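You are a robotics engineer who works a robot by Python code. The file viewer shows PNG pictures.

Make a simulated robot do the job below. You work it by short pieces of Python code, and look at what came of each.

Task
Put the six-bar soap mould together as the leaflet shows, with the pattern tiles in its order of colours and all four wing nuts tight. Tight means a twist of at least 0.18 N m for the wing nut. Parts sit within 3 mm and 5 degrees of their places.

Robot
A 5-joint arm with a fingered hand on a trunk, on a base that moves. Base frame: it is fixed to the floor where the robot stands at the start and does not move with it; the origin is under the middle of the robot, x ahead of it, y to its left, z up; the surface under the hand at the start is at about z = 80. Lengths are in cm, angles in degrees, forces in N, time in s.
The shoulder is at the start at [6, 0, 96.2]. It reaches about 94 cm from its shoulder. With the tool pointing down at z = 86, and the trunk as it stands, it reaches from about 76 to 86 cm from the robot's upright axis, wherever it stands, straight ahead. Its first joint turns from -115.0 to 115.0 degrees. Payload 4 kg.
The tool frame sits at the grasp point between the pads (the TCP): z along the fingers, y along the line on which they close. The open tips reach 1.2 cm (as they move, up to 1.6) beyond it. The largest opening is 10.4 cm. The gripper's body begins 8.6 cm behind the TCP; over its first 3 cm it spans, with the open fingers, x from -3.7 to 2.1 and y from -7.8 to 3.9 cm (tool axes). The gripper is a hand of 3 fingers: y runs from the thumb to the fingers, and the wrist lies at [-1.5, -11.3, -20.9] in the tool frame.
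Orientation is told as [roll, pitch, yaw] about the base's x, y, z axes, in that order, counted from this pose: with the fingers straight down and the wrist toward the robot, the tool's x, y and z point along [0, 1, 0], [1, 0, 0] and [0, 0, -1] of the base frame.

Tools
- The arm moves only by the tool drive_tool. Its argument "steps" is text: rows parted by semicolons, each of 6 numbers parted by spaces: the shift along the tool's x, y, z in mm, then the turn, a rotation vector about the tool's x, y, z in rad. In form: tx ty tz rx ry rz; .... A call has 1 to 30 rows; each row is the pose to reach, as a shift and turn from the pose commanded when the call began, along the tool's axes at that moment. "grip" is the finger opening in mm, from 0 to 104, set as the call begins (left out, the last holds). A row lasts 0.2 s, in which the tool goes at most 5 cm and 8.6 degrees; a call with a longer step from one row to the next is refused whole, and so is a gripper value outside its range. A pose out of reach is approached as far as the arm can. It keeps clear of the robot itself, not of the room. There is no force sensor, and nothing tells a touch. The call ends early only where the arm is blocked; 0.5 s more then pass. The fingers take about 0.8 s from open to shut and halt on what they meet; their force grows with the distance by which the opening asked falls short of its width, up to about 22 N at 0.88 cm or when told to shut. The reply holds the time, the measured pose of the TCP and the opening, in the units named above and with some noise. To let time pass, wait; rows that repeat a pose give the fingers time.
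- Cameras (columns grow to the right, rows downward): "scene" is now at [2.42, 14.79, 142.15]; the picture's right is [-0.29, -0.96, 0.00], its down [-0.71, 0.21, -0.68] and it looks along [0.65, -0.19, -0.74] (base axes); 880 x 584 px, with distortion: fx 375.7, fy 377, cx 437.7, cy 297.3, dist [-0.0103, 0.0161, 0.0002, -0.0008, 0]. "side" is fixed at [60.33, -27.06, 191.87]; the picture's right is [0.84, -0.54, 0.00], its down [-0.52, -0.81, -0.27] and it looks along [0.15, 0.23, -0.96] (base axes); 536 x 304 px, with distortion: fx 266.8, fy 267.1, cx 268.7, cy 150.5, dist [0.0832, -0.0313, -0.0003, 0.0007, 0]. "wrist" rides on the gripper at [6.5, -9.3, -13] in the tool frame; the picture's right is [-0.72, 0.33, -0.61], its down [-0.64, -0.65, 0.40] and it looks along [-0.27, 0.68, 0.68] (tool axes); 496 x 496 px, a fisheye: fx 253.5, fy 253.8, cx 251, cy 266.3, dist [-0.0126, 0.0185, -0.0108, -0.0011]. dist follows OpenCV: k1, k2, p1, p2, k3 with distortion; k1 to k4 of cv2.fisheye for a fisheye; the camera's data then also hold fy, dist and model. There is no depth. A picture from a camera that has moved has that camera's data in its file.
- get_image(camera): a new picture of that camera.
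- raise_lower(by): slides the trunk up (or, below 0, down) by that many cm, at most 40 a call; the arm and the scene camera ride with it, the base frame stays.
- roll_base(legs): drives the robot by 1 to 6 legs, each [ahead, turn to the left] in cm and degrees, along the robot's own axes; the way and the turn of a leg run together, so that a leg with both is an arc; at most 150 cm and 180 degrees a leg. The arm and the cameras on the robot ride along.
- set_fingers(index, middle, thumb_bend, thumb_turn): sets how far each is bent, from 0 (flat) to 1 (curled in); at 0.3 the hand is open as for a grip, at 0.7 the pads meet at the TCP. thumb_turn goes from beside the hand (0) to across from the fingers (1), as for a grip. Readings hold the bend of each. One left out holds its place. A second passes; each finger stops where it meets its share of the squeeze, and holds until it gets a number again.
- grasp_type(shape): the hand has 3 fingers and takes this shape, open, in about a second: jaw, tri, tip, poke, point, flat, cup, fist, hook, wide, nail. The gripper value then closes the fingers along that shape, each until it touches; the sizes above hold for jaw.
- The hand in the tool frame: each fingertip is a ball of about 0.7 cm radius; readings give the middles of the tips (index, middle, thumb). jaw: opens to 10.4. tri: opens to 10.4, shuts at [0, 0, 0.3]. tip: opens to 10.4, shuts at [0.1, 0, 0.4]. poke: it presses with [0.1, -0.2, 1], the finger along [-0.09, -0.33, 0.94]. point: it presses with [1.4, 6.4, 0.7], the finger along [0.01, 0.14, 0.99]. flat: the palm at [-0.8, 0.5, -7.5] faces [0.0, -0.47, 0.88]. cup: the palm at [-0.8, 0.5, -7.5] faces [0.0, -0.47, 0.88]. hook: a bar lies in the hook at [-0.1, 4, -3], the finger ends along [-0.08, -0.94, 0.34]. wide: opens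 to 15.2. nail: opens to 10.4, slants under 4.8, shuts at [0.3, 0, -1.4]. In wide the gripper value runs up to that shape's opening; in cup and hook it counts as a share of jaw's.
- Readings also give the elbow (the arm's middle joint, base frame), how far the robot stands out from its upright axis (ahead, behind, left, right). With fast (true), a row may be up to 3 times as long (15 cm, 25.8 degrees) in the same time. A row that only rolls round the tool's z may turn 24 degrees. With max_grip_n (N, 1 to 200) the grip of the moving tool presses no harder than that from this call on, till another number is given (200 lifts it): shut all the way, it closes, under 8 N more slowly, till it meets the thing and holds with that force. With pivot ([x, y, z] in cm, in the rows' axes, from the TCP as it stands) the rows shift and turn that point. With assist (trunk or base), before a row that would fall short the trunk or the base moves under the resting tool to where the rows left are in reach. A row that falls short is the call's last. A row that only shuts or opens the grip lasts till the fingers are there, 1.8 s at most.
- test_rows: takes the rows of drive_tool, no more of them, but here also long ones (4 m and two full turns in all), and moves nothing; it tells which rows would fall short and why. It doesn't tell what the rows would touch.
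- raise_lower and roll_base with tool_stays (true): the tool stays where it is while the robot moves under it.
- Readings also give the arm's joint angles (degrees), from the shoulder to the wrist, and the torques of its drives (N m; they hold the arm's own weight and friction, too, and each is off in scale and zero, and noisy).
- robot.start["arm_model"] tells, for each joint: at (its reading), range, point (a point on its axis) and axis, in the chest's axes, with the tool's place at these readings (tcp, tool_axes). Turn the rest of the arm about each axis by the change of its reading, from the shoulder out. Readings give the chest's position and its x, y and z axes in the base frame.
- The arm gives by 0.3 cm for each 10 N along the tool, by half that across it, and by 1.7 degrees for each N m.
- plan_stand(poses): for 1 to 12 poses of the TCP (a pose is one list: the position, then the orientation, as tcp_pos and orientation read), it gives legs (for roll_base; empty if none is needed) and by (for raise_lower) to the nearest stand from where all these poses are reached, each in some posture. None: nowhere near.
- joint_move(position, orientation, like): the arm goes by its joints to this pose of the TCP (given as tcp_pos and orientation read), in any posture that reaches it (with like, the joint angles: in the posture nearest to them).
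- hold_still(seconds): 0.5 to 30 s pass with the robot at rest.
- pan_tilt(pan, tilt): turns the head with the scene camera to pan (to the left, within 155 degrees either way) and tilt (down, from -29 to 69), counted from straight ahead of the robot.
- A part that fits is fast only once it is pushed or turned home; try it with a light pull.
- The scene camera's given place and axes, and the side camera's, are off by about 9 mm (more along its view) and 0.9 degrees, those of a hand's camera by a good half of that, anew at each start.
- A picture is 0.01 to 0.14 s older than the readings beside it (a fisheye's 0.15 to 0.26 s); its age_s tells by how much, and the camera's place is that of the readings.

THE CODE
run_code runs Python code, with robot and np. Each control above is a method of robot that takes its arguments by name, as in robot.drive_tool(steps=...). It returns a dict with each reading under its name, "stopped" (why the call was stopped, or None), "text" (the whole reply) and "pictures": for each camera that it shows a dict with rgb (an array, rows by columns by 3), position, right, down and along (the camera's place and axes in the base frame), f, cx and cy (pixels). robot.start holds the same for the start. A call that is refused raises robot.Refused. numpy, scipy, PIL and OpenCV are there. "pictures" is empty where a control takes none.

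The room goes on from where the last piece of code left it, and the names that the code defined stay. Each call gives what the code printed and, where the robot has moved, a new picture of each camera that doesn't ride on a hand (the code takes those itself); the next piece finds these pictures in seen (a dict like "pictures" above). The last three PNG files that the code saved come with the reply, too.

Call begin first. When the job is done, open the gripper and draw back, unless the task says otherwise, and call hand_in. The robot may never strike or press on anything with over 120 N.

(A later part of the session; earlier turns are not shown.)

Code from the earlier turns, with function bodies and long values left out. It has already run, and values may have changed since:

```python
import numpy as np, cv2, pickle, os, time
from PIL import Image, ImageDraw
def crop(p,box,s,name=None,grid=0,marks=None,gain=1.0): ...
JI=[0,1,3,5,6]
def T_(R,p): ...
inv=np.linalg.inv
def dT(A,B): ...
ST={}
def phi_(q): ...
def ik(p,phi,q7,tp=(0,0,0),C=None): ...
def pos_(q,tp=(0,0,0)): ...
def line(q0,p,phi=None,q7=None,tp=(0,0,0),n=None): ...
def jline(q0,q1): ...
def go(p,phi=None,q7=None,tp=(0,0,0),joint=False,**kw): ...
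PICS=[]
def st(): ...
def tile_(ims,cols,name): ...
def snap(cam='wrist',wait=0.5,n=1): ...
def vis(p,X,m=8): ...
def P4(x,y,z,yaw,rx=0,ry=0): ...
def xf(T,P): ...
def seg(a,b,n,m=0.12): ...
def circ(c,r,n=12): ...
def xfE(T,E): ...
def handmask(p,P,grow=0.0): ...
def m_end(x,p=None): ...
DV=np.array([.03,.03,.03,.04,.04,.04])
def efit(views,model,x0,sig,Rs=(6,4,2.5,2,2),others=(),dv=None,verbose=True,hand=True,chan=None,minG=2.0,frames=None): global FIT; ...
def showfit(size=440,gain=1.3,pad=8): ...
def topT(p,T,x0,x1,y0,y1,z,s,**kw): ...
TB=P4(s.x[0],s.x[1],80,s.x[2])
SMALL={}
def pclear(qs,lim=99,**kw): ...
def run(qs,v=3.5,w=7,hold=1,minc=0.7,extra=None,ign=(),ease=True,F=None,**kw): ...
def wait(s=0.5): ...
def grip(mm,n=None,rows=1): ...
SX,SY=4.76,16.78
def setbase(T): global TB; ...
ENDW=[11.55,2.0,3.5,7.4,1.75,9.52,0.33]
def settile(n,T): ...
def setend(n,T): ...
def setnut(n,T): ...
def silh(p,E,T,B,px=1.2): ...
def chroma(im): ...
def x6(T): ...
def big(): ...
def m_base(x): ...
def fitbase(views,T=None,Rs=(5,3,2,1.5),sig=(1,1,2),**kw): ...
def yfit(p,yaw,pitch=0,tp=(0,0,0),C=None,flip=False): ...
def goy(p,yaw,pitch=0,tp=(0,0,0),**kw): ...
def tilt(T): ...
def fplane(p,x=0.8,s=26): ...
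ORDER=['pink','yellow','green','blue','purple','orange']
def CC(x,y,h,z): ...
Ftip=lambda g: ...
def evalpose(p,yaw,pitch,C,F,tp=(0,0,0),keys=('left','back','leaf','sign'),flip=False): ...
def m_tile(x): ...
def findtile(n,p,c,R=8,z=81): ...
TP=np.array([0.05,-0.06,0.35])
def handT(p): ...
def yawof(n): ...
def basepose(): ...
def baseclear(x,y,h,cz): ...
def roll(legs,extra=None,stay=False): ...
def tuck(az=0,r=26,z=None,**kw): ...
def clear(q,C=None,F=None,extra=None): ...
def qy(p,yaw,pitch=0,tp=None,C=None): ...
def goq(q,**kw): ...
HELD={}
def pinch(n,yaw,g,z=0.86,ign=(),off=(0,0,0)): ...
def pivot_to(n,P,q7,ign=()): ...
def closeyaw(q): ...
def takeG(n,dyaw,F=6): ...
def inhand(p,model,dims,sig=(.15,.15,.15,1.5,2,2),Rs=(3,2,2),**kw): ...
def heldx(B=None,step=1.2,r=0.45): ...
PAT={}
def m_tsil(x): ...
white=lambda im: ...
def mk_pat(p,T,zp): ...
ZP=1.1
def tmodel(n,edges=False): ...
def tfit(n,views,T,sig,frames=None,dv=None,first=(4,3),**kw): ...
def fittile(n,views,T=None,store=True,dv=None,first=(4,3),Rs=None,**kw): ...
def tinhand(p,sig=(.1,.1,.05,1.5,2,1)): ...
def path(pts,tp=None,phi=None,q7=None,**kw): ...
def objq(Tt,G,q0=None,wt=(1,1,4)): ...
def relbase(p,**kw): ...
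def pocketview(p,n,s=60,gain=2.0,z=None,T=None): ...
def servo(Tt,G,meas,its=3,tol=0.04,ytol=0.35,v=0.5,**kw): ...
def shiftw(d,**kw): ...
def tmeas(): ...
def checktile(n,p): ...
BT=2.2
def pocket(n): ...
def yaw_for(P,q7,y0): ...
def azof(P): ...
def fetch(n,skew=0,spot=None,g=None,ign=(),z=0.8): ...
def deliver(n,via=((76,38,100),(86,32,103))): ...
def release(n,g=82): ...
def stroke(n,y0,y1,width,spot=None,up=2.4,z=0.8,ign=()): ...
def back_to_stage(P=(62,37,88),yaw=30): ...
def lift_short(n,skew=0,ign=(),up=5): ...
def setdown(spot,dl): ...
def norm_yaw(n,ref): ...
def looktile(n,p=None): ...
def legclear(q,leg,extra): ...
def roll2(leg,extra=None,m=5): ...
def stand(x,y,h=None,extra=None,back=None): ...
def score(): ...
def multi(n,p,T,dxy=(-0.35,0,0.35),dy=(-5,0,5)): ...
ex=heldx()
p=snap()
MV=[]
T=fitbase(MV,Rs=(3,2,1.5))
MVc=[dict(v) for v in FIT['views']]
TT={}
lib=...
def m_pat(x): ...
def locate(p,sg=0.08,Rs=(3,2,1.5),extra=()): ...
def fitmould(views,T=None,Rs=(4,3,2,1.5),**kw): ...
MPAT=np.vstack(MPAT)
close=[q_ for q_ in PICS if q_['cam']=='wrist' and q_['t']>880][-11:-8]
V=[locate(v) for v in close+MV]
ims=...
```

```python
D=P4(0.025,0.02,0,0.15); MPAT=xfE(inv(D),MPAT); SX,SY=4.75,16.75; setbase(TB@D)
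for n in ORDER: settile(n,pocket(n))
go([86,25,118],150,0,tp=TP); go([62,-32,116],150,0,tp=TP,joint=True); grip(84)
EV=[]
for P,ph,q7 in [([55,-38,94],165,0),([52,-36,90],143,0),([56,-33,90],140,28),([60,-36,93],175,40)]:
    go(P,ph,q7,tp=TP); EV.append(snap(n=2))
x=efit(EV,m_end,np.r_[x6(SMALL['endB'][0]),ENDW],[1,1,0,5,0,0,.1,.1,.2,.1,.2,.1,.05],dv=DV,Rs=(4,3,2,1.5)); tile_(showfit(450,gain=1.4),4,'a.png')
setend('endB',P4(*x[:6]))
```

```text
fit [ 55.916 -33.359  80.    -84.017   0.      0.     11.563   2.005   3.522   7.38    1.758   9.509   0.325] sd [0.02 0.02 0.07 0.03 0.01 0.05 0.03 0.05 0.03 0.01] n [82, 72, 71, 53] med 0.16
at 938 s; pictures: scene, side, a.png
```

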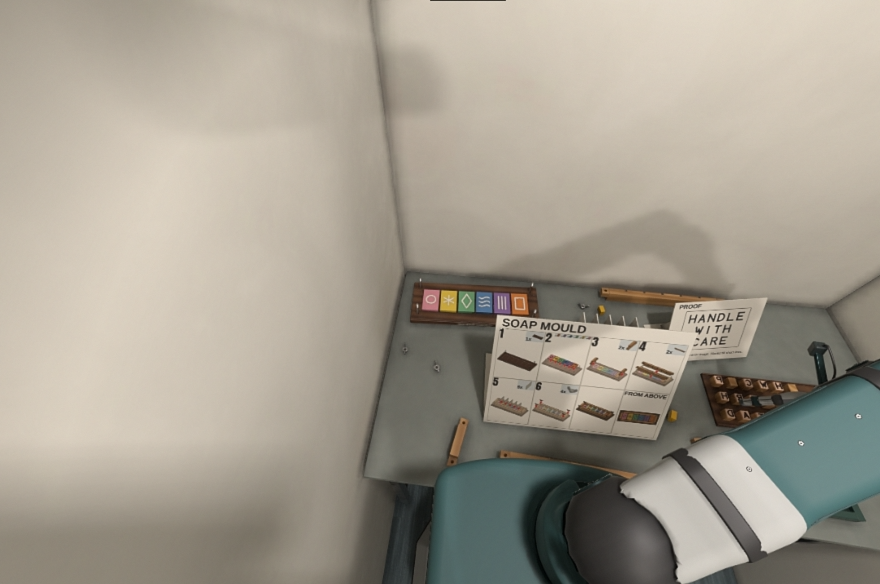

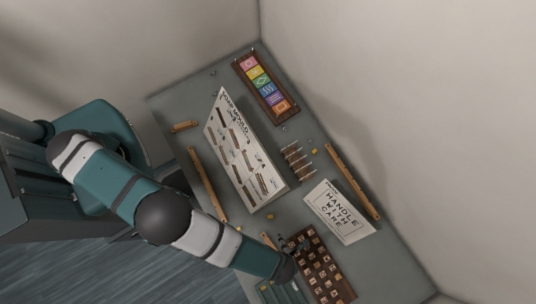

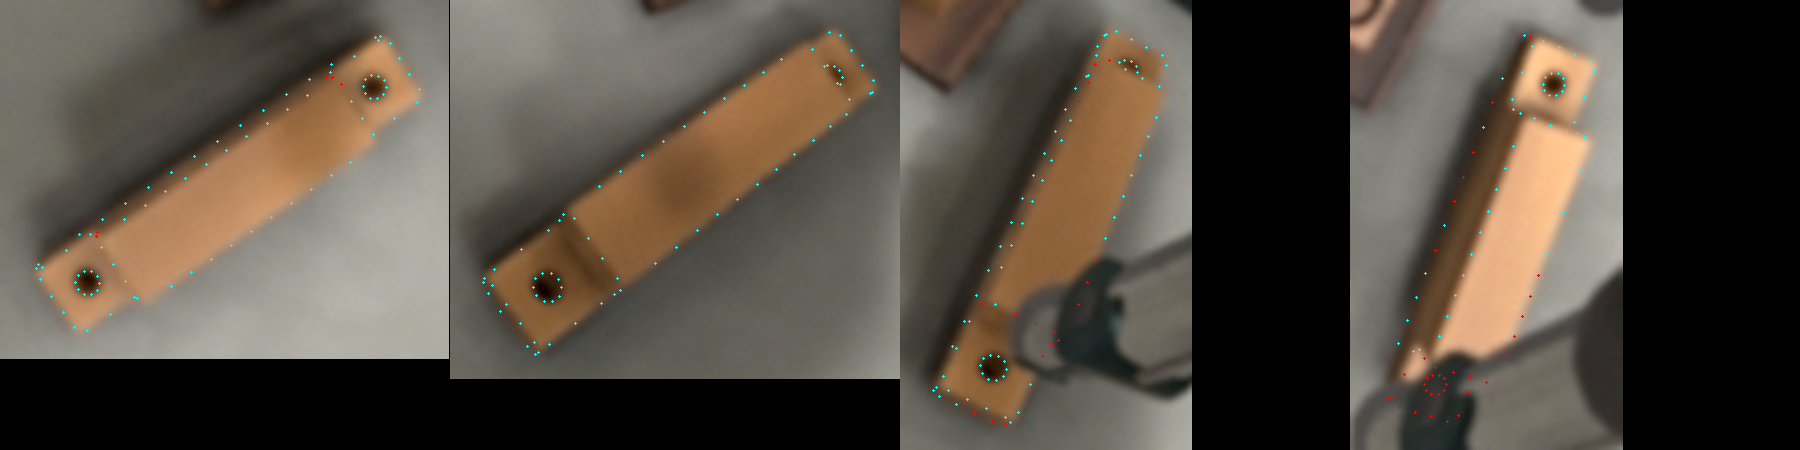

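```python
ENDW[:]=[11.56,2.0,3.52,7.38,1.76,9.5,0.33]
def seat_end(s): return TB@P4(0,s*SY,BT,0)
GH=2.85
Tp=SMALL['endB'][0]; Pp=Tp[:3,3]+[0,0,GH]; Pl=seat_end(1)[:3,3]+[0,0,GH+4.8]
for dx in (-3,-2,-1.5,-1,0):
    C=ST['C0'].copy(); C[0,3]+=dx
    a=qy(Pp,x6(Tp)[3],C=C); b=qy(Pl,x6(TB)[3],C=C); print(dx,a.round(1),b.round(1),pclear([a],lim=2,C=C,F=Ftip(82)),pclear([b],lim=3,C=C,F=Ftip(82)))
```

```text
-3 [ 61.   69.7 104.8 -35.3  29.2] [-23.5  71.4  73.3  -5.1  27.6] {'endB': 0.35, 'chase': 1.27} {'left': 2.53, 'studs': 2.05}
-2 [ 61.9  69.4 105.7 -35.5  28. ] [-23.8  70.3  76.1  -6.9  28. ] {'endB': 0.35, 'chase': 1.27} {'left': 2.61, 'studs': 2.05}
-1.5 [ 62.3  69.2 106.1 -35.6  27.5] [-24.   69.7  77.5  -7.8  28.2] {'endB': 0.35, 'chase': 1.27} {'left': 2.64, 'studs': 2.05}
-1 [ 62.8  69.1 106.5 -35.7  26.9] [-24.1  69.2  78.8  -8.6  28.4] {'endB': 0.35, 'chase': 1.26} {'left': 2.69, 'studs': 2.05}
0 [ 63.7  68.8 107.3 -35.9  25.7] [-24.5  68.2  81.4 -10.4  28.8] {'endB': 0.35, 'chase': 1.26} {'left': 2.77, 'studs': 2.05}
at 938 s; pictures: none, as the robot has not moved
```

```python
lib=r'''
def m_end(x):
    L,W,H,Lb,Ht,S,r=x[6:13]
    B=[((-L/2,-W/2,0),(L/2,W/2,Ht)),((-Lb/2,-W/2,0),(Lb/2,W/2,H))]; E=[]
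    for s in (-1,1):
        E+=[seg([-Lb/2,s*W/2,H],[Lb/2,s*W/2,H],18,.04),seg([s*Lb/2,-W/2,H],[s*Lb/2,W/2,H],6),seg([-L/2,s*W/2,0],[L/2,s*W/2,0],24,.03),seg([s*L/2,-W/2,0],[s*L/2,W/2,0],6)]
        E+=[seg([s*L/2,-W/2,Ht],[s*L/2,W/2,Ht],6),circ([s*S/2,0,Ht],r,10)]
        for t in (-1,1): E+=[seg([s*L/2,t*W/2,Ht],[s*Lb/2,t*W/2,Ht],5),seg([s*L/2,t*W/2,0],[s*L/2,t*W/2,Ht],3,.25),seg([s*Lb/2,t*W/2,Ht],[s*Lb/2,t*W/2,H],3,.25)]
    return P4(*x[:6]),B,np.vstack(E)
def pfit(model,dims,views,T,sig=(1,1,0,5,0,0),Rs=(4,3,2,1.5),**kw):
    return P4(*efit(views,model,np.r_[x6(T),dims],np.r_[sig,np.zeros(len(dims))],Rs=Rs,**kw)[:6])
def gfit(p,sig,G=None,Rs=(3,2,1.5),piv=None,**kw):
    """in-hand pose; rotations about the pinch point"""
    G=HELD['G0'] if G is None else G; model,dims=HELD['model']; Pv=T_(np.eye(3),HELD['piv'])
    def m(x):
        T,B,E=model(np.r_[np.zeros(6),dims]); return Pv@P4(*x[:6])@inv(Pv),B,E
    x=efit([p],m,np.zeros(6),sig,Rs=Rs,frames=[handT(p)@G],**kw); return G@m(x)[0]
def grab(n,model,dims,P,yaw,g,F,pitch=0,ign=(),tp=None,up=3.5,**kw):
    tp=TP if tp is None else tp
    grip(g); goy(P+[0,0,up],yaw,pitch,tp,ign=(n,)+ign); goy(P+[0,0,1.0],yaw,pitch,tp,v=0.8,ign=(n,)+ign)
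    p=snap(); d=P+[0,0,1.0]-xf(handT(p),tp)[0]; print('approach err',d.round(2)); shiftw(d+[0,0,-1.0],ign=(n,)+ign,v=0.4)
    grip(0,3); wait(0.5); grip(0,F); p=snap(n=2); print('tips',ST['F'].ravel(),ST['r']['finger_gap'])
    T=pfit(model,dims,[p],SMALL[n][0],**kw); G=inv(handT(p))@T
    HELD.update(n=n,G=G,G0=G,B=SMALL[n][1],model=(model,dims),piv=xf(inv(G),tp)[0],p=p); del SMALL[n]; print('pivot in part',HELD['piv'])
'''
open('lib9.py','a').write(lib); exec(lib)
go([58,-36,96],150,20,tp=TP); roll([[-2,0]]); print(basepose(),qy(Pp,x6(Tp)[3])[4],qy(Pl,x6(TB)[3])[4])
grab('endB',m_end,ENDW,Pp,x6(Tp)[3],83,9); ims=showfit(500,gain=1.5,pad=20)
shiftw([0,0,4],v=0.6); p=snap(n=2); G=gfit(p,(.1,.1,.03,1.5,3,1)); ims+=showfit(500,gain=1.5,pad=20); tile_(ims,2,'a.png'); print(ST['F'].ravel())
```

```text
[21.93  12.46  -0.086] 28.051234088872253 27.69432391128964
approach err [-0.03  0.03 -0.03]
tips [ 0.05  4.2   0.38 -0.88 -0.2  -5.85  0.   -4.15  0.38] 7.06
fit [ 55.942 -33.353  80.    -83.938   0.      0.     11.56    2.      3.52    7.38    1.76    9.5     0.33 ] sd [0.01 0.01 0.09] n [96] med 0.34
pivot in part [ 0.    -0.012  2.719]
fit [ 0.007 -0.003 -0.009 -0.57  -0.416 -0.316] sd [0.02 0.01 0.03 0.11 0.21 0.33] n [97] med 0.26
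[-0.12  4.27  0.42 -0.85 -0.16 -5.94  0.14 -4.23  0.32]
at 953 s; pictures: scene, side, a.png
```

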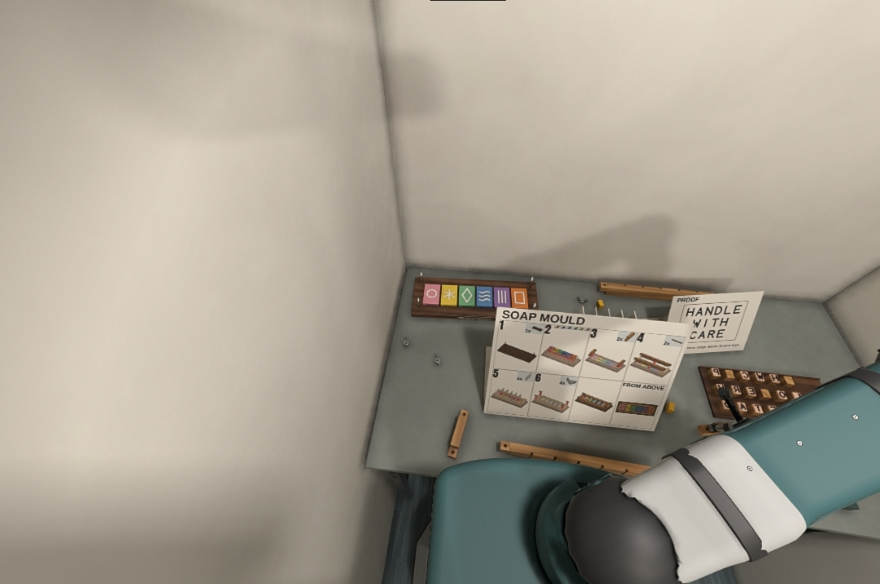

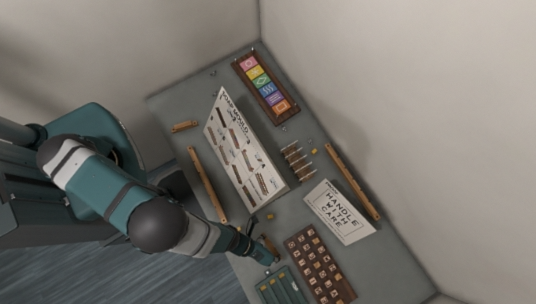

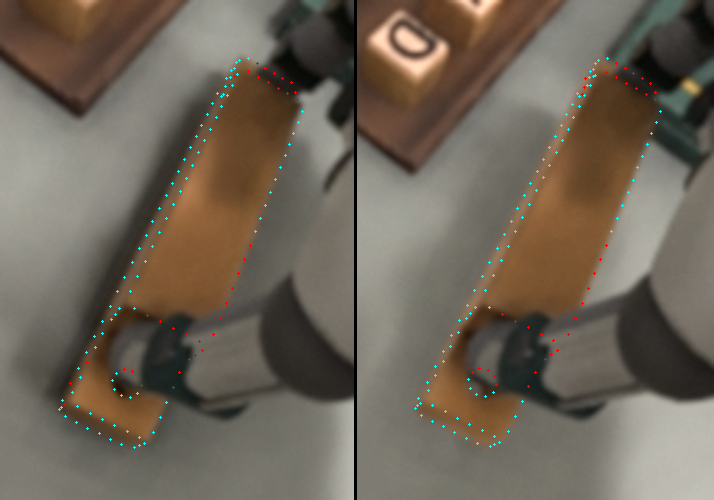

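```python
import inspect
st(); print(HELD.keys(), HELD['G'], x6(seat_end(1)), x6(TB))
print({k:x6(v[0])[[0,1,3]].round(1).tolist() for k,v in SMALL.items()})
p=snap(n=2); G=gfit(p,[.1,.1,.1,1.5,2,2]); tile_(showfit(500,pad=25,gain=1.6)+[Image.fromarray(p['rgb'])],2,'a.png')
ps=snap('scene',0); crop(ps,(0,0,880,584),1.3,'b.png')
```

```text
t 952.9 tcp [55.78, -33.49, 87.11] [17.6, -0.1, -83.9] gap 7.07 q [ 61.9  63.  109.8 -33.2  27.9] phi 139.6 err [ 0.02  0.09  0.03 -0.06 -0.2  -0.15] base [21.79, 12.61, -0.3] cz 129.14
dict_keys(['n', 'G', 'G0', 'B', 'model', 'piv', 'p']) [[-0.001  0.953  0.304 -0.767]
 [ 1.     0.001  0.    -0.061]
 [ 0.     0.304 -0.953  2.944]
 [ 0.     0.     0.     1.   ]] [90.318 43.048 82.2    1.743  0.     0.   ] [90.828 26.306 80.     1.743  0.     0.   ]
{'base': [90.8, 26.3, 1.7], 'studs': [90.8, 26.3, 1.7], 'endA': [50.4, 28.9, -13.4], 'longA': [46.6, 1.3, -4.6], 'longB': [97.2, -29.6, 178.0], 'nut1': [74.1, 45.2, 8.0], 'nut2': [69.5, 35.9, 23.0], 'nut3': [87.2, 4.6, 88.0], 'nut4': [93.5, -6.3, 80.0], 'rack': [83.4, -11.4, -1.7], 'div0': [83.6, -4.4, -1.7], 'div1': [83.4, -7.9, -1.7], 'div2': [83.4, -11.4, -1.7], 'div3': [83.2, -14.9, -1.7], 'div4': [83.1, -18.4, -1.7], 'q1': [92.0, -11.5, 0.0], 'q2': [61.5, -24.3, 0.0], 'q3': [48.3, -21.3, 0.0], 'case': [66.8, -50.0, -1.5], 'chase': [50.0, -49.7, -1.5], 'purple': [91.1, 18.4, 1.7], 'orange': [91.2, 13.1, 1.7], 'yellow': [90.6, 34.3, 1.7], 'blue': [90.9, 23.7, 1.7], 'green': [90.7, 29.0, 1.7], 'pink': [90.4, 39.5, 1.7]}
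fit [ 0.03  -0.016 -0.092 -0.484 -0.37  -0.53 ] sd [0.02 0.01 0.05 0.11 0.22 0.43] n [96] med 0.29
at 953 s; pictures: scene, side, a.png, b.png
```

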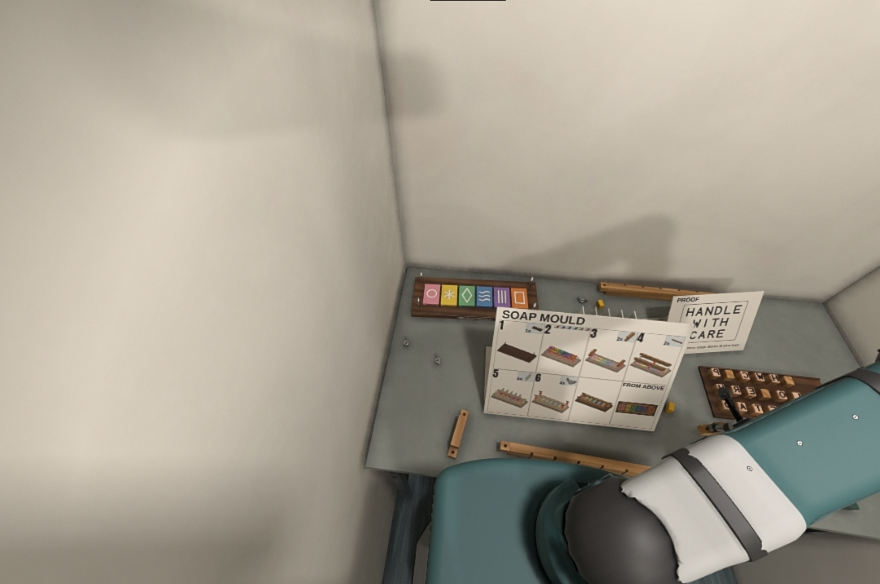

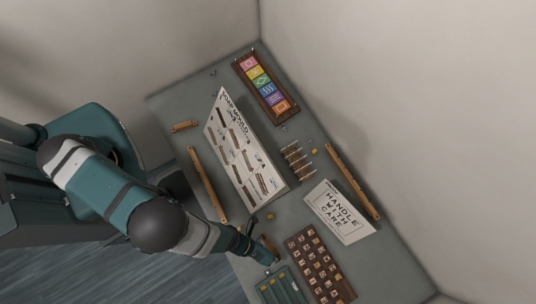

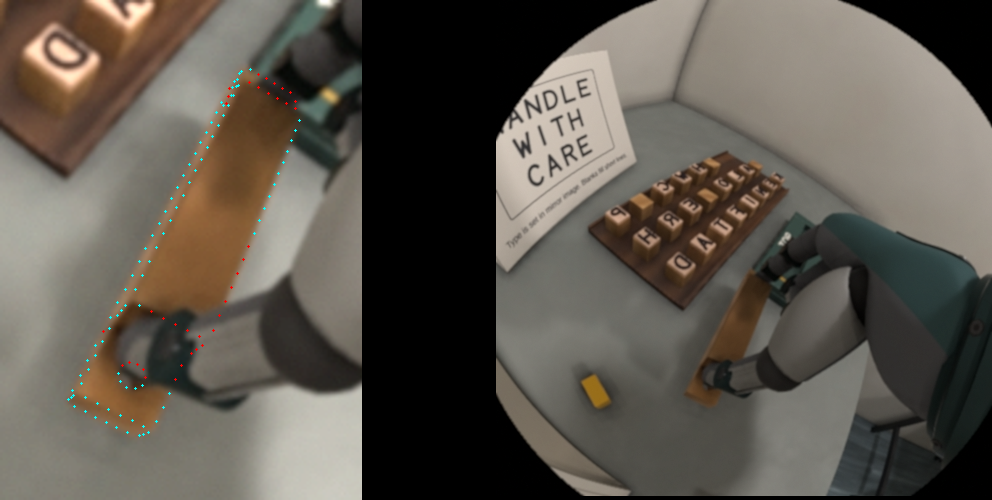

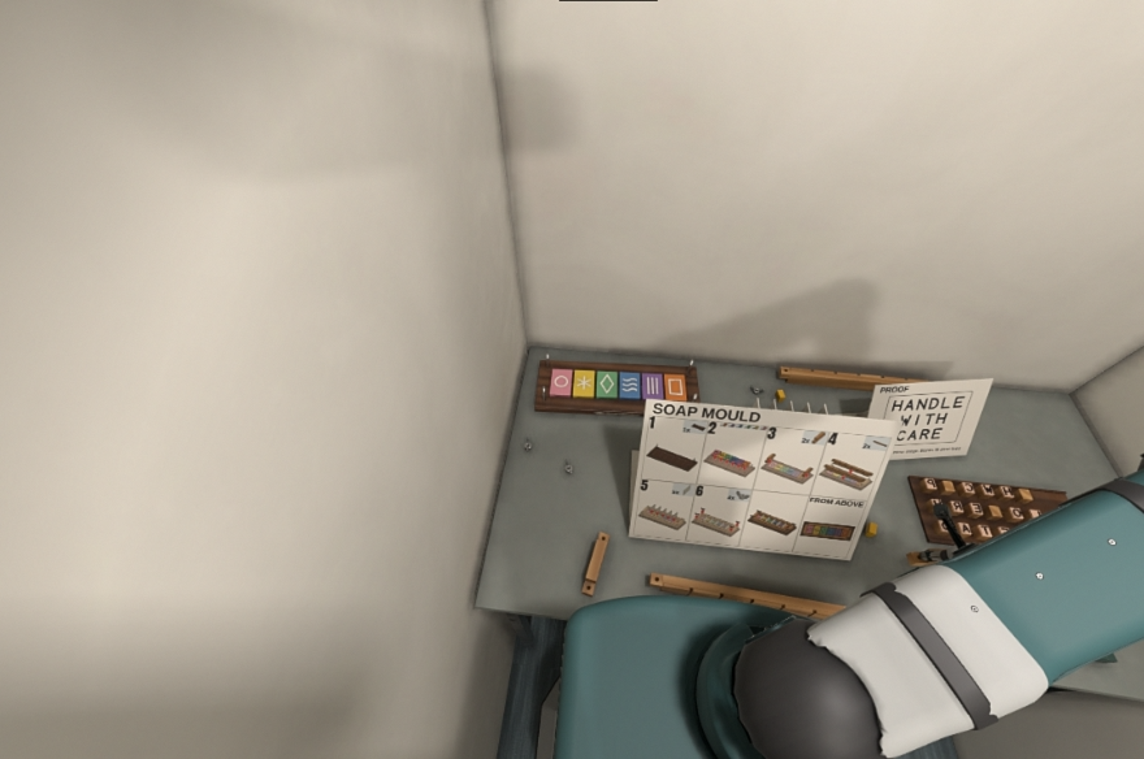

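```python
HELD['G']=G; ex=heldx(HELD['B'])
Tt=seat_end(1)@P4(0,0,7.5,0); q,e=objq(Tt,HELD['G']); print(q,e,pclear([q],lim=6,extra=ex))
P=pos_(ST['qc'],TP)
go([P[0],P[1],116],tp=TP,extra=ex,v=2.5)
q1=ik([80,40,114],phi_(q),q[4],TP); print(pclear(jline(ST['qc'],q1),lim=8,extra=ex))
goq(q1,extra=ex,w=5)
qs=line(ST['qc'],Tt[:3,3],phi_(q),q[4],HELD['G'][:3,3]); print(pclear(qs,lim=6,extra=ex)); run(qs,v=2,extra=ex)
def wmeas(sig=(.1,.1,.05,1.5,2,1.5),n=2):
    p=snap(n=n); G=gfit(p,np.array(sig),verbose=False); HELD['ims']=showfit(450,pad=25,gain=1.8); HELD['G']=G; HELD['raw']=p
    r=locate(p); HELD['last']=r; return handT(r),G
Th,G=wmeas(); print(x6(inv(seat_end(1))@Th@G),dT(handT(HELD['raw']),Th))
tile_(HELD['ims']+[crop(HELD['last'],(0,0,496,496),1.4,gain=1.5)],2,'a.png'); st()
```

```text
[-23.692  66.515  78.309  -4.94   27.175] [-0.961 -0.378 -0.05 ] {'left': 2.48, 'back': 5.61, 'studs': 2.62}
{'left': 5.96, 'leaf': 5.97}
{'left': 2.46, 'back': 5.57, 'studs': 2.61}
[ 0.017  0.115  7.561 -0.062 -0.682  0.906] [-0.013  0.072 -0.077 -0.024 -0.023 -0.039]
t 966.4 tcp [90.42, 43.02, 92.8] [17.2, 0.1, 2.1] gap 7.12 q [-23.8  66.7  78.2  -5.1  27.4] phi 139.8 err [ 0.06  0.09  0.05 -0.07  0.07  0.1 ] base [21.79, 12.61, -0.3] cz 129.21
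at 966 s; pictures: scene, side, a.png
```

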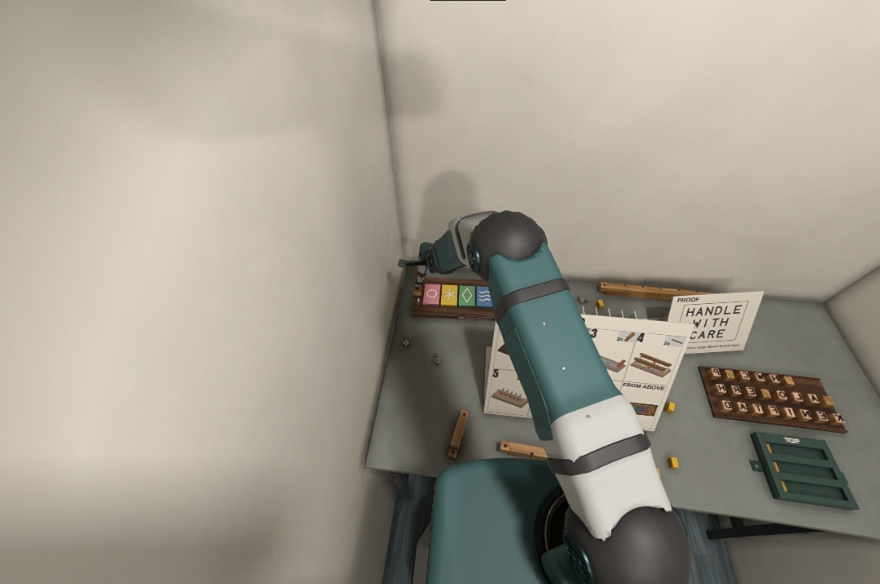

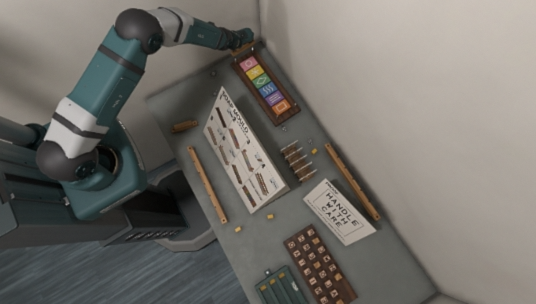

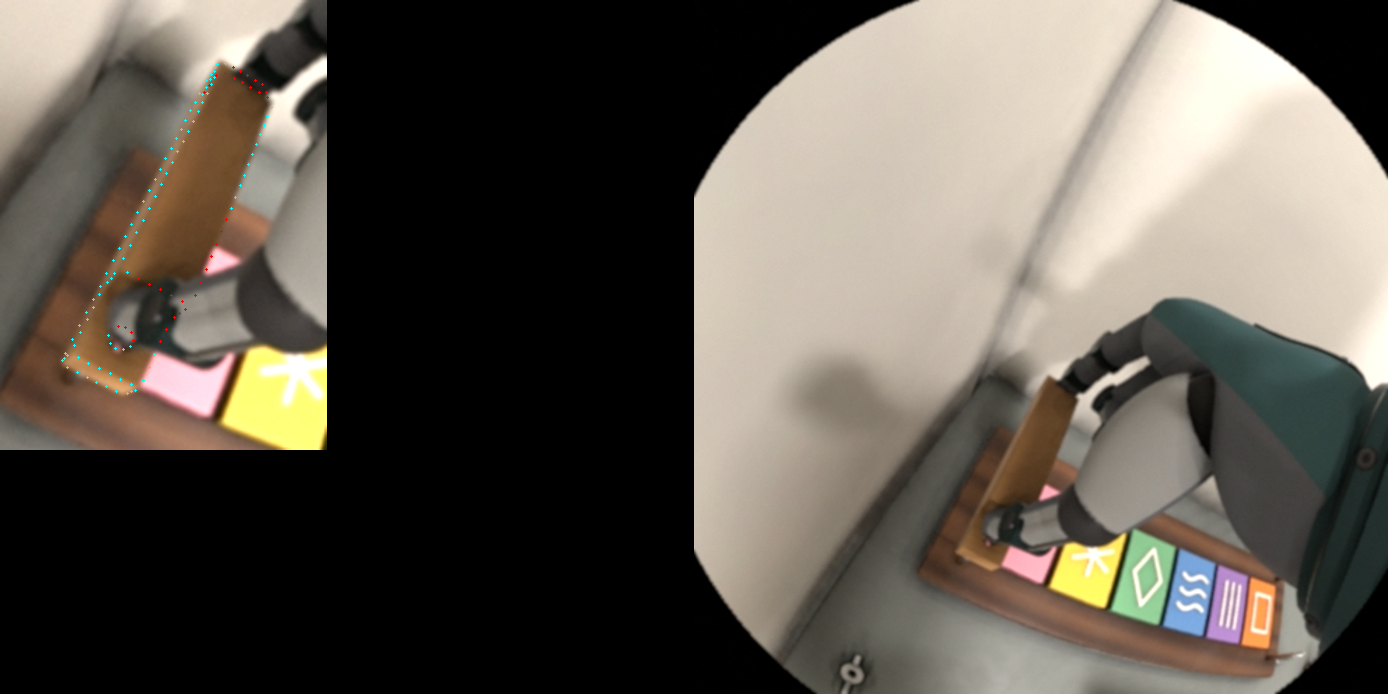

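```python
IG=('studs','base')+tuple(ORDER)
S1=seat_end(1)
e=servo(S1@P4(0,0,5.15,0),None,wmeas,its=5,tol=0.03,ytol=0.3,ign=IG)
def probe(S,dz,steps=1,**kw):
    for i in range(steps):
        shiftw([0,0,-dz],ign=IG,v=0.15); Th,G=wmeas(sig=(.15,.15,.3,1.5,3,4)); e=x6(inv(S)@Th@G)
        lag=(ST['T'][:3,3]-ST['Tc'][:3,3])
        print('e',e.round(2),'inhand',x6(inv(HELD['G0'])@G).round(2),'lag',lag.round(2),'tq',np.array(ST['r']['joint torques'])[JI] if 'joint torques' in ST['r'] else '')
    return e
print([k for k in ST['r'].keys()])
probe(S1,0.25,3)
tile_(HELD['ims']+[crop(HELD['last'],(130,240,330,440),3,gain=1.5)],2,'a.png'); st()
```

```text
err [ 0.03  0.11  2.41 -0.03 -0.6   0.77]
  err [-0.05 -0.09  0.1   0.17 -0.48 -0.17]
  err [-0.04 -0.08 -0.04  0.16 -0.44 -0.19]
  err [ 0.07  0.08  0.04 -0.27  0.12 -0.04]
  err [-0.02  0.04 -0.14  0.32 -0.34 -0.25]
['stopped', 'text', 'time_s', 'tcp_pos', 'orientation', 'finger_gap', 'shape', 'bend', 'fingertips', 'joint angles', 'joint torques', 'elbow', 'trunk travel left (down, up)', 'robot x, y, heading', 'stands out', 'chest position', 'chest axes', 'head pan, tilt', 'pictures']
e [ 0.06  0.    4.56  0.36  0.2  -0.19] inhand [ 0.04  0.04 -0.26 -0.18  0.51  0.63] lag [ 0.04 -0.   -0.1 ] tq [ -0.22 -24.89  -6.33  -0.66   0.19]
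e [-0.02 -0.01  4.4   0.27 -0.07 -0.25] inhand [ 0.03  0.05 -0.17 -0.25  0.27  0.54] lag [-0.04 -0.   -0.06] tq [ -0.07 -24.3   -6.07  -0.75   0.18]
e [ 0.    0.02  4.23  0.3  -0.06 -0.49] inhand [ 0.03  0.05 -0.15 -0.23  0.26  0.3 ] lag [-0.09  0.01 -0.01] tq [ -0.65 -26.28  -6.16  -0.65   0.18]
t 975.9 tcp [90.19, 42.91, 89.56] [17.3, -0.7, 2.4] gap 7.12 q [-23.7  71.1  76.1  -8.3  27.1] phi 138.9 err [ 0.01 -0.09  0.01  0.02 -0.19 -0.29] base [21.79, 12.61, -0.3] cz 129.21
at 976 s; pictures: scene, side, a.png
```

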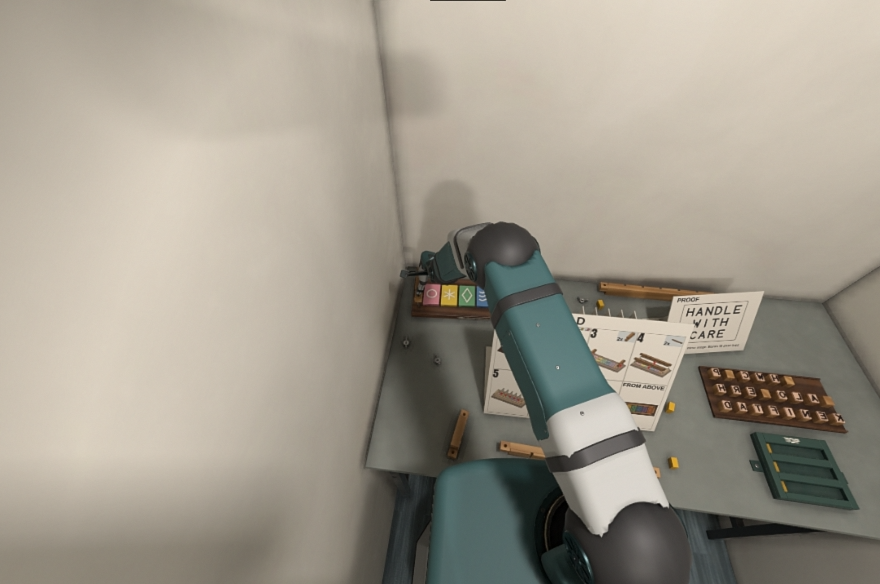

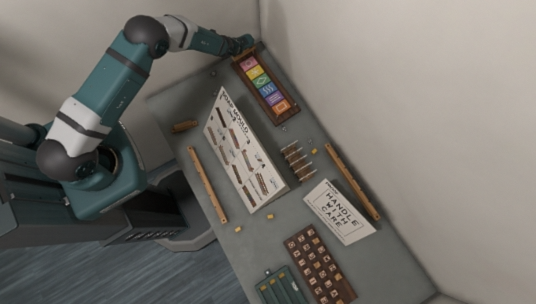

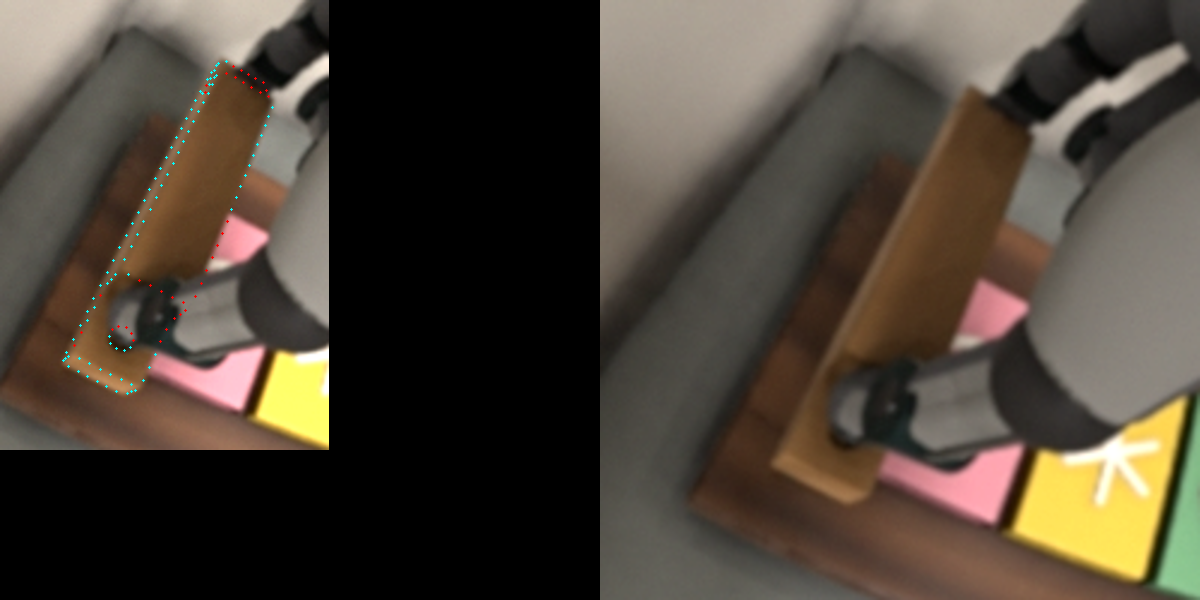

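```python
print(HELD['piv'])
probe(S1,0.37,3)
tile_(HELD['ims']+[crop(HELD['last'],(130,240,330,440),3,gain=1.5)],2,'a.png'); st()
```

```text
[ 0.    -0.012  2.719]
e [-0.    0.05  3.86  0.29 -0.3  -0.51] inhand [ 0.02  0.05 -0.09 -0.26  0.03  0.3 ] lag [-0.04  0.09 -0.  ] tq [  0.05 -24.69  -6.22  -0.65   0.19]
e [ 0.04  0.02  3.57  0.33 -0.23 -0.61] inhand [ 0.03  0.06 -0.1  -0.22  0.12  0.15] lag [ 0.01 -0.    0.04] tq [ -0.14 -24.77  -6.01  -0.66   0.14]
e [ 0.06  0.01  2.98  0.83 -0.31 -0.79] inhand [ 0.02  0.02 -0.1   0.33  0.04  0.05] lag [ 0.05  0.02 -0.3 ] tq [ -0.02 -24.94  -6.77  -0.69   0.11]
t 981.4 tcp [90.33, 42.92, 88.16] [17.3, -0.8, 2.3] gap 7.12 q [-23.7  73.   74.5  -8.7  27.1] phi 138.8 err [-0.08  0.05  0.29 -0.11 -0.19 -0.22] base [21.79, 12.61, -0.3] cz 129.21
at 981 s; pictures: scene, side, a.png
```

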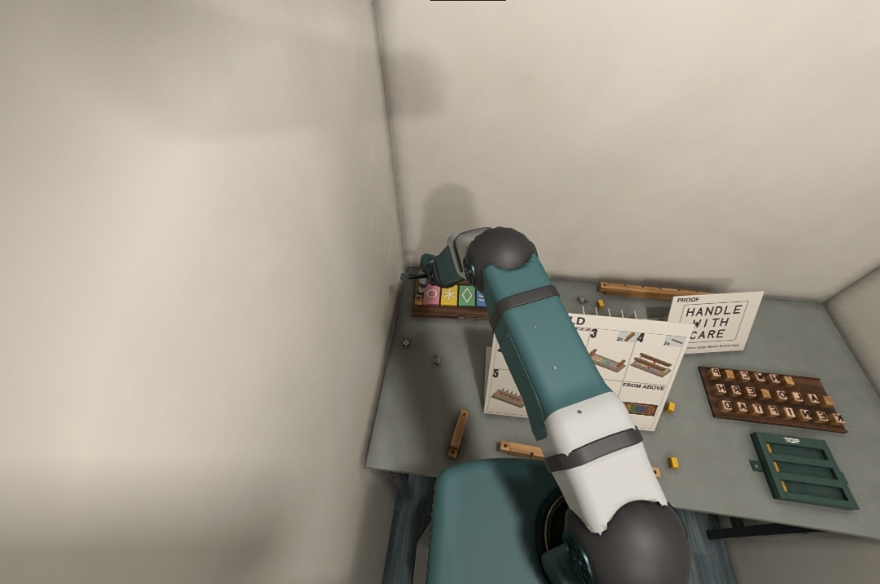

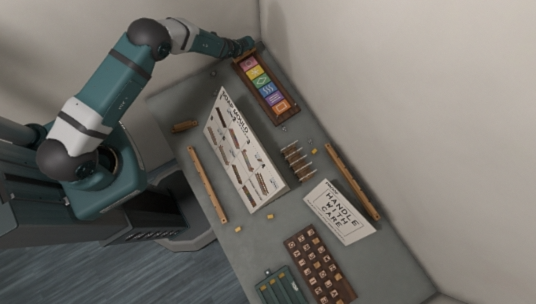

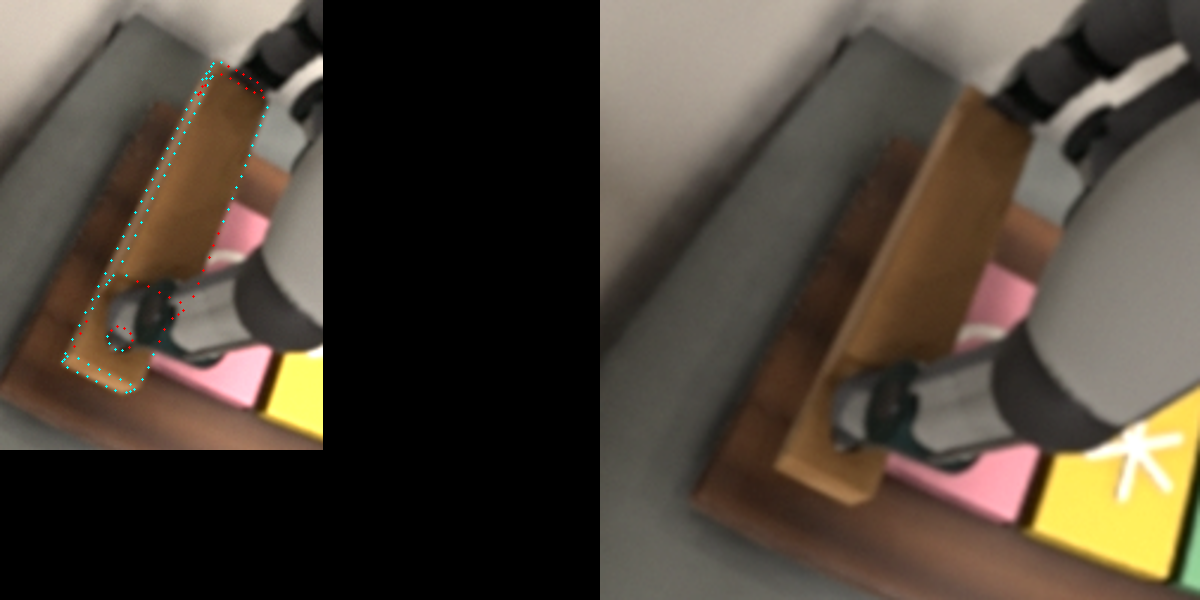

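```python
grip(84,rows=4); HELD.clear(); wait(0.5); p0=snap()
shiftw([0,0,3],v=0.8,ign=IG); p=snap(n=2)
setend('endB',seat_end(1)); r=locate(p)
T=pfit(m_end,ENDW,[r],seat_end(1),sig=(.2,.2,.5,2,2,2)); print(x6(inv(seat_end(1))@T))
tile_(showfit(600,pad=25,gain=1.8)+[crop(p,(0,0,496,496),1.4,gain=1.5)],2,'a.png'); st()
```

```text
fit [90.199 43.09  82.269  1.465 -2.67   0.676 11.56   2.     3.52   7.38   1.76   9.5    0.33 ] sd [0.02 0.01 0.05 0.08 0.2  0.37] n [110] med 0.21
[-0.118  0.046  0.069 -0.278 -2.67   0.676]
t 986.1 tcp [90.3, 42.93, 91.46] [17.5, -0.9, 2.3] gap 8.47 q [-23.8  68.3  77.9  -7.4  27.1] phi 138.8 err [ 0.03  0.02  0.01 -0.2   0.01 -0.25] base [21.79, 12.61, -0.3] cz 129.21
at 986 s; pictures: scene, side, a.png
```

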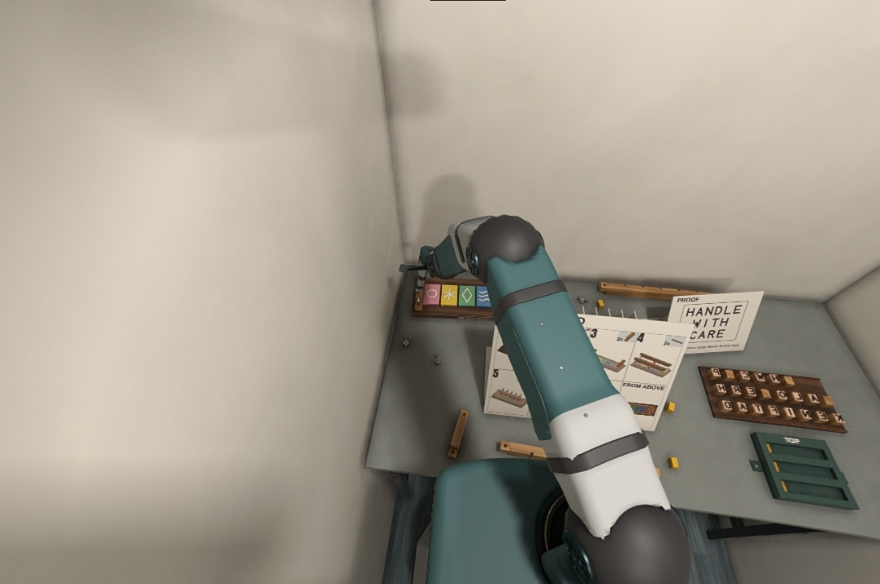

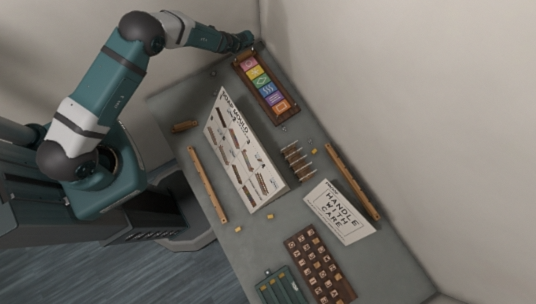

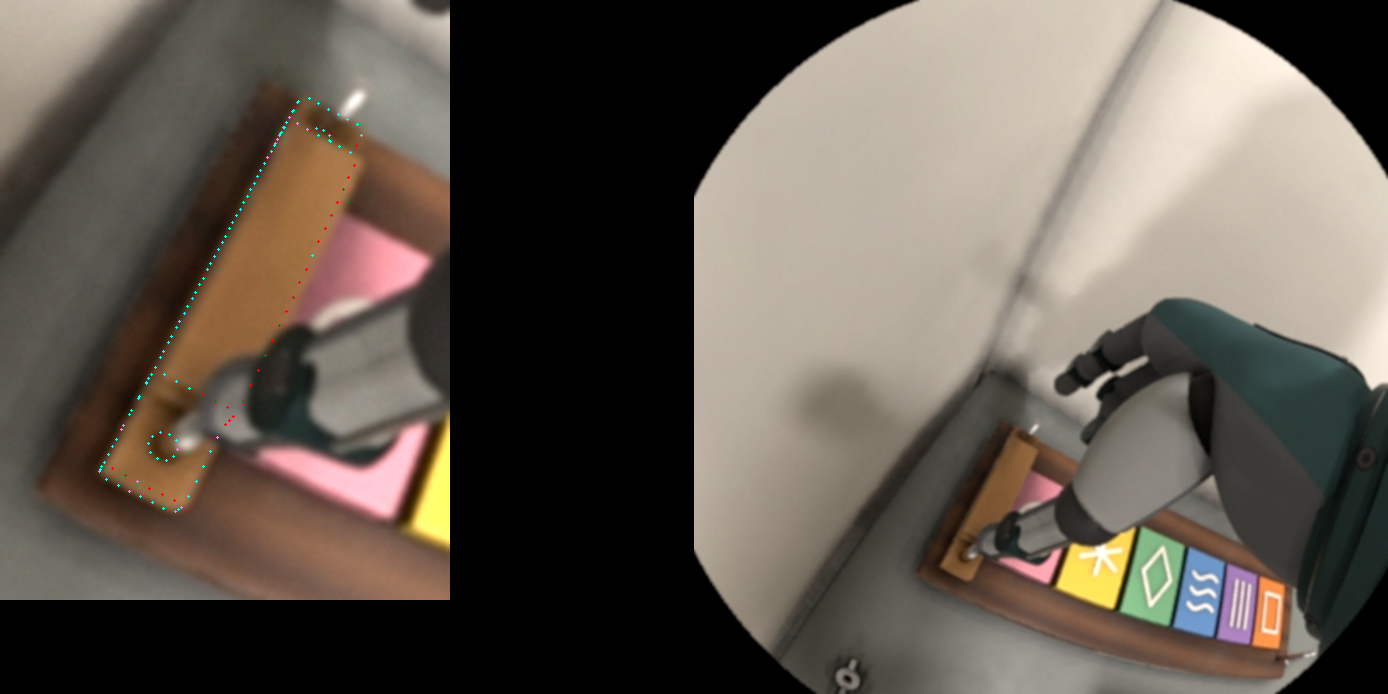

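```python
V=[r]
for P in ([88,36,94],[86,30,97]):
    go(P,tp=TP,v=2); V.append(locate(snap(n=2)))
T=pfit(m_end,ENDW,V,seat_end(1),sig=(.2,.2,.5,2,2,2),dv=DV); print(x6(inv(seat_end(1))@T))
tile_(showfit(450,pad=25,gain=1.8),3,'a.png')
# options for end wall A
def qplace(Tt,C,tp=TP):
    return qy(Tt[:3,3]+[0,0,2.7],x6(Tt)[3],0,tp,C)
for sx,sy in ((28,11),(30,-5),(30,-15),(30,-22),(32,-22),(28,-22),(26,0)):
  for cz in (129,135,122):
    C=CC(sx,sy,0,cz)
    try:
        q=qplace(seat_end(-1)@P4(0,0,3,0),C); print((sx,sy,cz),q.round(0),pclear([q],lim=4,C=C,F=Ftip(84)))
    except Exception as e_: print((sx,sy,cz),'x')
for sx,sy in ((-8,14.5),(0,14.5),(10,14.5),(15,15),(22,12.5),(22,16)):
    C=CC(sx,sy,0,129)
    for cz in (129,115):
      C=CC(sx,sy,0,cz)
      try: q=qplace(SMALL['endA'][0],C); print('pick',(sx,sy,cz),q.round(0),pclear([q],lim=4,C=C,F=Ftip(84)))
      except Exception as e_: print('pick',(sx,sy,cz),'x')
```

```text
fit [90.224 42.998 82.243  1.452 -1.794  0.581 11.56   2.     3.52   7.38   1.76   9.5    0.33 ] sd [0.03 0.02 0.04 0.07 0.17 0.19] n [116, 129, 126] med 0.37
[-0.095 -0.047  0.043 -0.291 -1.794  0.581]
(28, 11, 129) [  3.  62. 100. -19.  -5.] {'back': 3.92, 'studs': 0.1}
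(28, 11, 135) [  3.  71.  94. -22.  -5.] {'back': 3.92, 'studs': 0.1}
(28, 11, 122) [  3.  51. 106. -14.  -5.] {'back': 3.92, 'studs': 0.1}
(30, -5, 129) [-12.  62. 102. -21.  13.] {'back': 3.88, 'studs': 0.1}
(30, -5, 135) [-12.  71.  95. -24.  13.] {'back': 3.88, 'studs': 0.1}
(30, -5, 122) [-12.  51. 107. -16.  13.] {'back': 3.88, 'studs': 0.1}
(30, -15, 129) [-21.  64.  96. -20.  25.] {'back': 3.86, 'studs': 0.1}
(30, -15, 135) [-21.  74.  89. -23.  25.] {'back': 3.86, 'studs': 0.1}
(30, -15, 122) [-21.  54. 102. -16.  25.] {'back': 3.86, 'studs': 0.1}
(30, -22, 129) [-27.  67.  91. -19.  32.] {'back': 3.84, 'studs': 0.1}
(30, -22, 135) [-27.  77.  83. -21.  32.] {'back': 3.84, 'studs': 0.1}
(30, -22, 122) [-27.  57.  97. -15.  32.] {'back': 3.84, 'leaf': 3.97, 'studs': 0.1}
(32, -22, 129) [-27.  66.  95. -23.  33.] {'back': 3.84, 'studs': 0.1}
(32, -22, 135) [-27.  75.  88. -25.  33.] {'back': 3.84, 'studs': 0.1}
(32, -22, 122) [-27.  56. 101. -18.  33.] {'back': 3.84, 'studs': 0.1}
(28, -22, 129) [-26.  69.  86. -16.  31.] {'back': 3.85, 'studs': 0.1}
(28, -22, 135) [-26.  78.  79. -18.  31.] {'back': 3.85, 'studs': 0.1}
(28, -22, 122) [-26.  59.  92. -12.  31.] {'back': 3.85, 'leaf': 3.81, 'studs': 0.1}
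(26, 0, 129) [ -7.  64.  95. -16.   7.] {'back': 3.89, 'studs': 0.1}
(26, 0, 135) [ -7.  73.  88. -18.   7.] {'back': 3.89, 'studs': 0.1}
(26, 0, 122) [ -7.  54. 100. -11.   7.] {'back': 3.89, 'studs': 0.1}
pick (-8, 14.5, 129) [-12.  70. 105. -37.  32.] {'table': 1.95, 'endA': 0.2}
pick (-8, 14.5, 115) [-12.  47. 118. -27.  32.] {'table': 1.95, 'endA': 0.2}
pick (0, 14.5, 129) [-14.  70. 118. -50.  35.] {'table': 1.95, 'leaf': 3.99, 'endA': 0.2}
pick (0, 14.5, 115) [-14.  44. 133. -39.  35.] {'table': 1.95, 'leaf': 3.99, 'endA': 0.2}
pick (10, 14.5, 129) [-17.  74. 131. -70.  40.] {'table': 1.96, 'leaf': 3.84, 'endA': 0.21}
pick (10, 14.5, 115) [-17.  45. 149. -58.  40.] {'table': 1.96, 'leaf': 3.84, 'endA': 0.21}
pick (15, 15, 129) [-19.  79. 136. -81.  42.] {'table': 1.96, 'leaf': 3.77, 'endA': 0.21}
pick (15, 15, 115) [-19.  49. 156. -70.  42.] {'table': 1.96, 'leaf': 3.77, 'self': 2.21, 'endA': 0.21}
pick (22, 12.5, 129) [ -28.   94.  137. -103.   56.] {'table': 1.96, 'leaf': 3.27, 'self': 2.69, 'endA': 0.21, 'longA': 3.78}
pick (22, 12.5, 115) [ -28.   69.  160. -102.   56.] {'table': 1.96, 'leaf': 3.27, 'self': -5.68, 'endA': 0.21, 'longA': 3.78}
pick (22, 16, 129) [-22.  90. 141. -98.  46.] {'table': 1.96, 'leaf': 3.63, 'self': 1.89, 'endA': 0.21}
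pick (22, 16, 115) [-22.  62. 163. -93.  46.] {'table': 1.96, 'leaf': 3.63, 'self': -5.04, 'endA': 0.21}
at 990 s; pictures: scene, side, a.png
```

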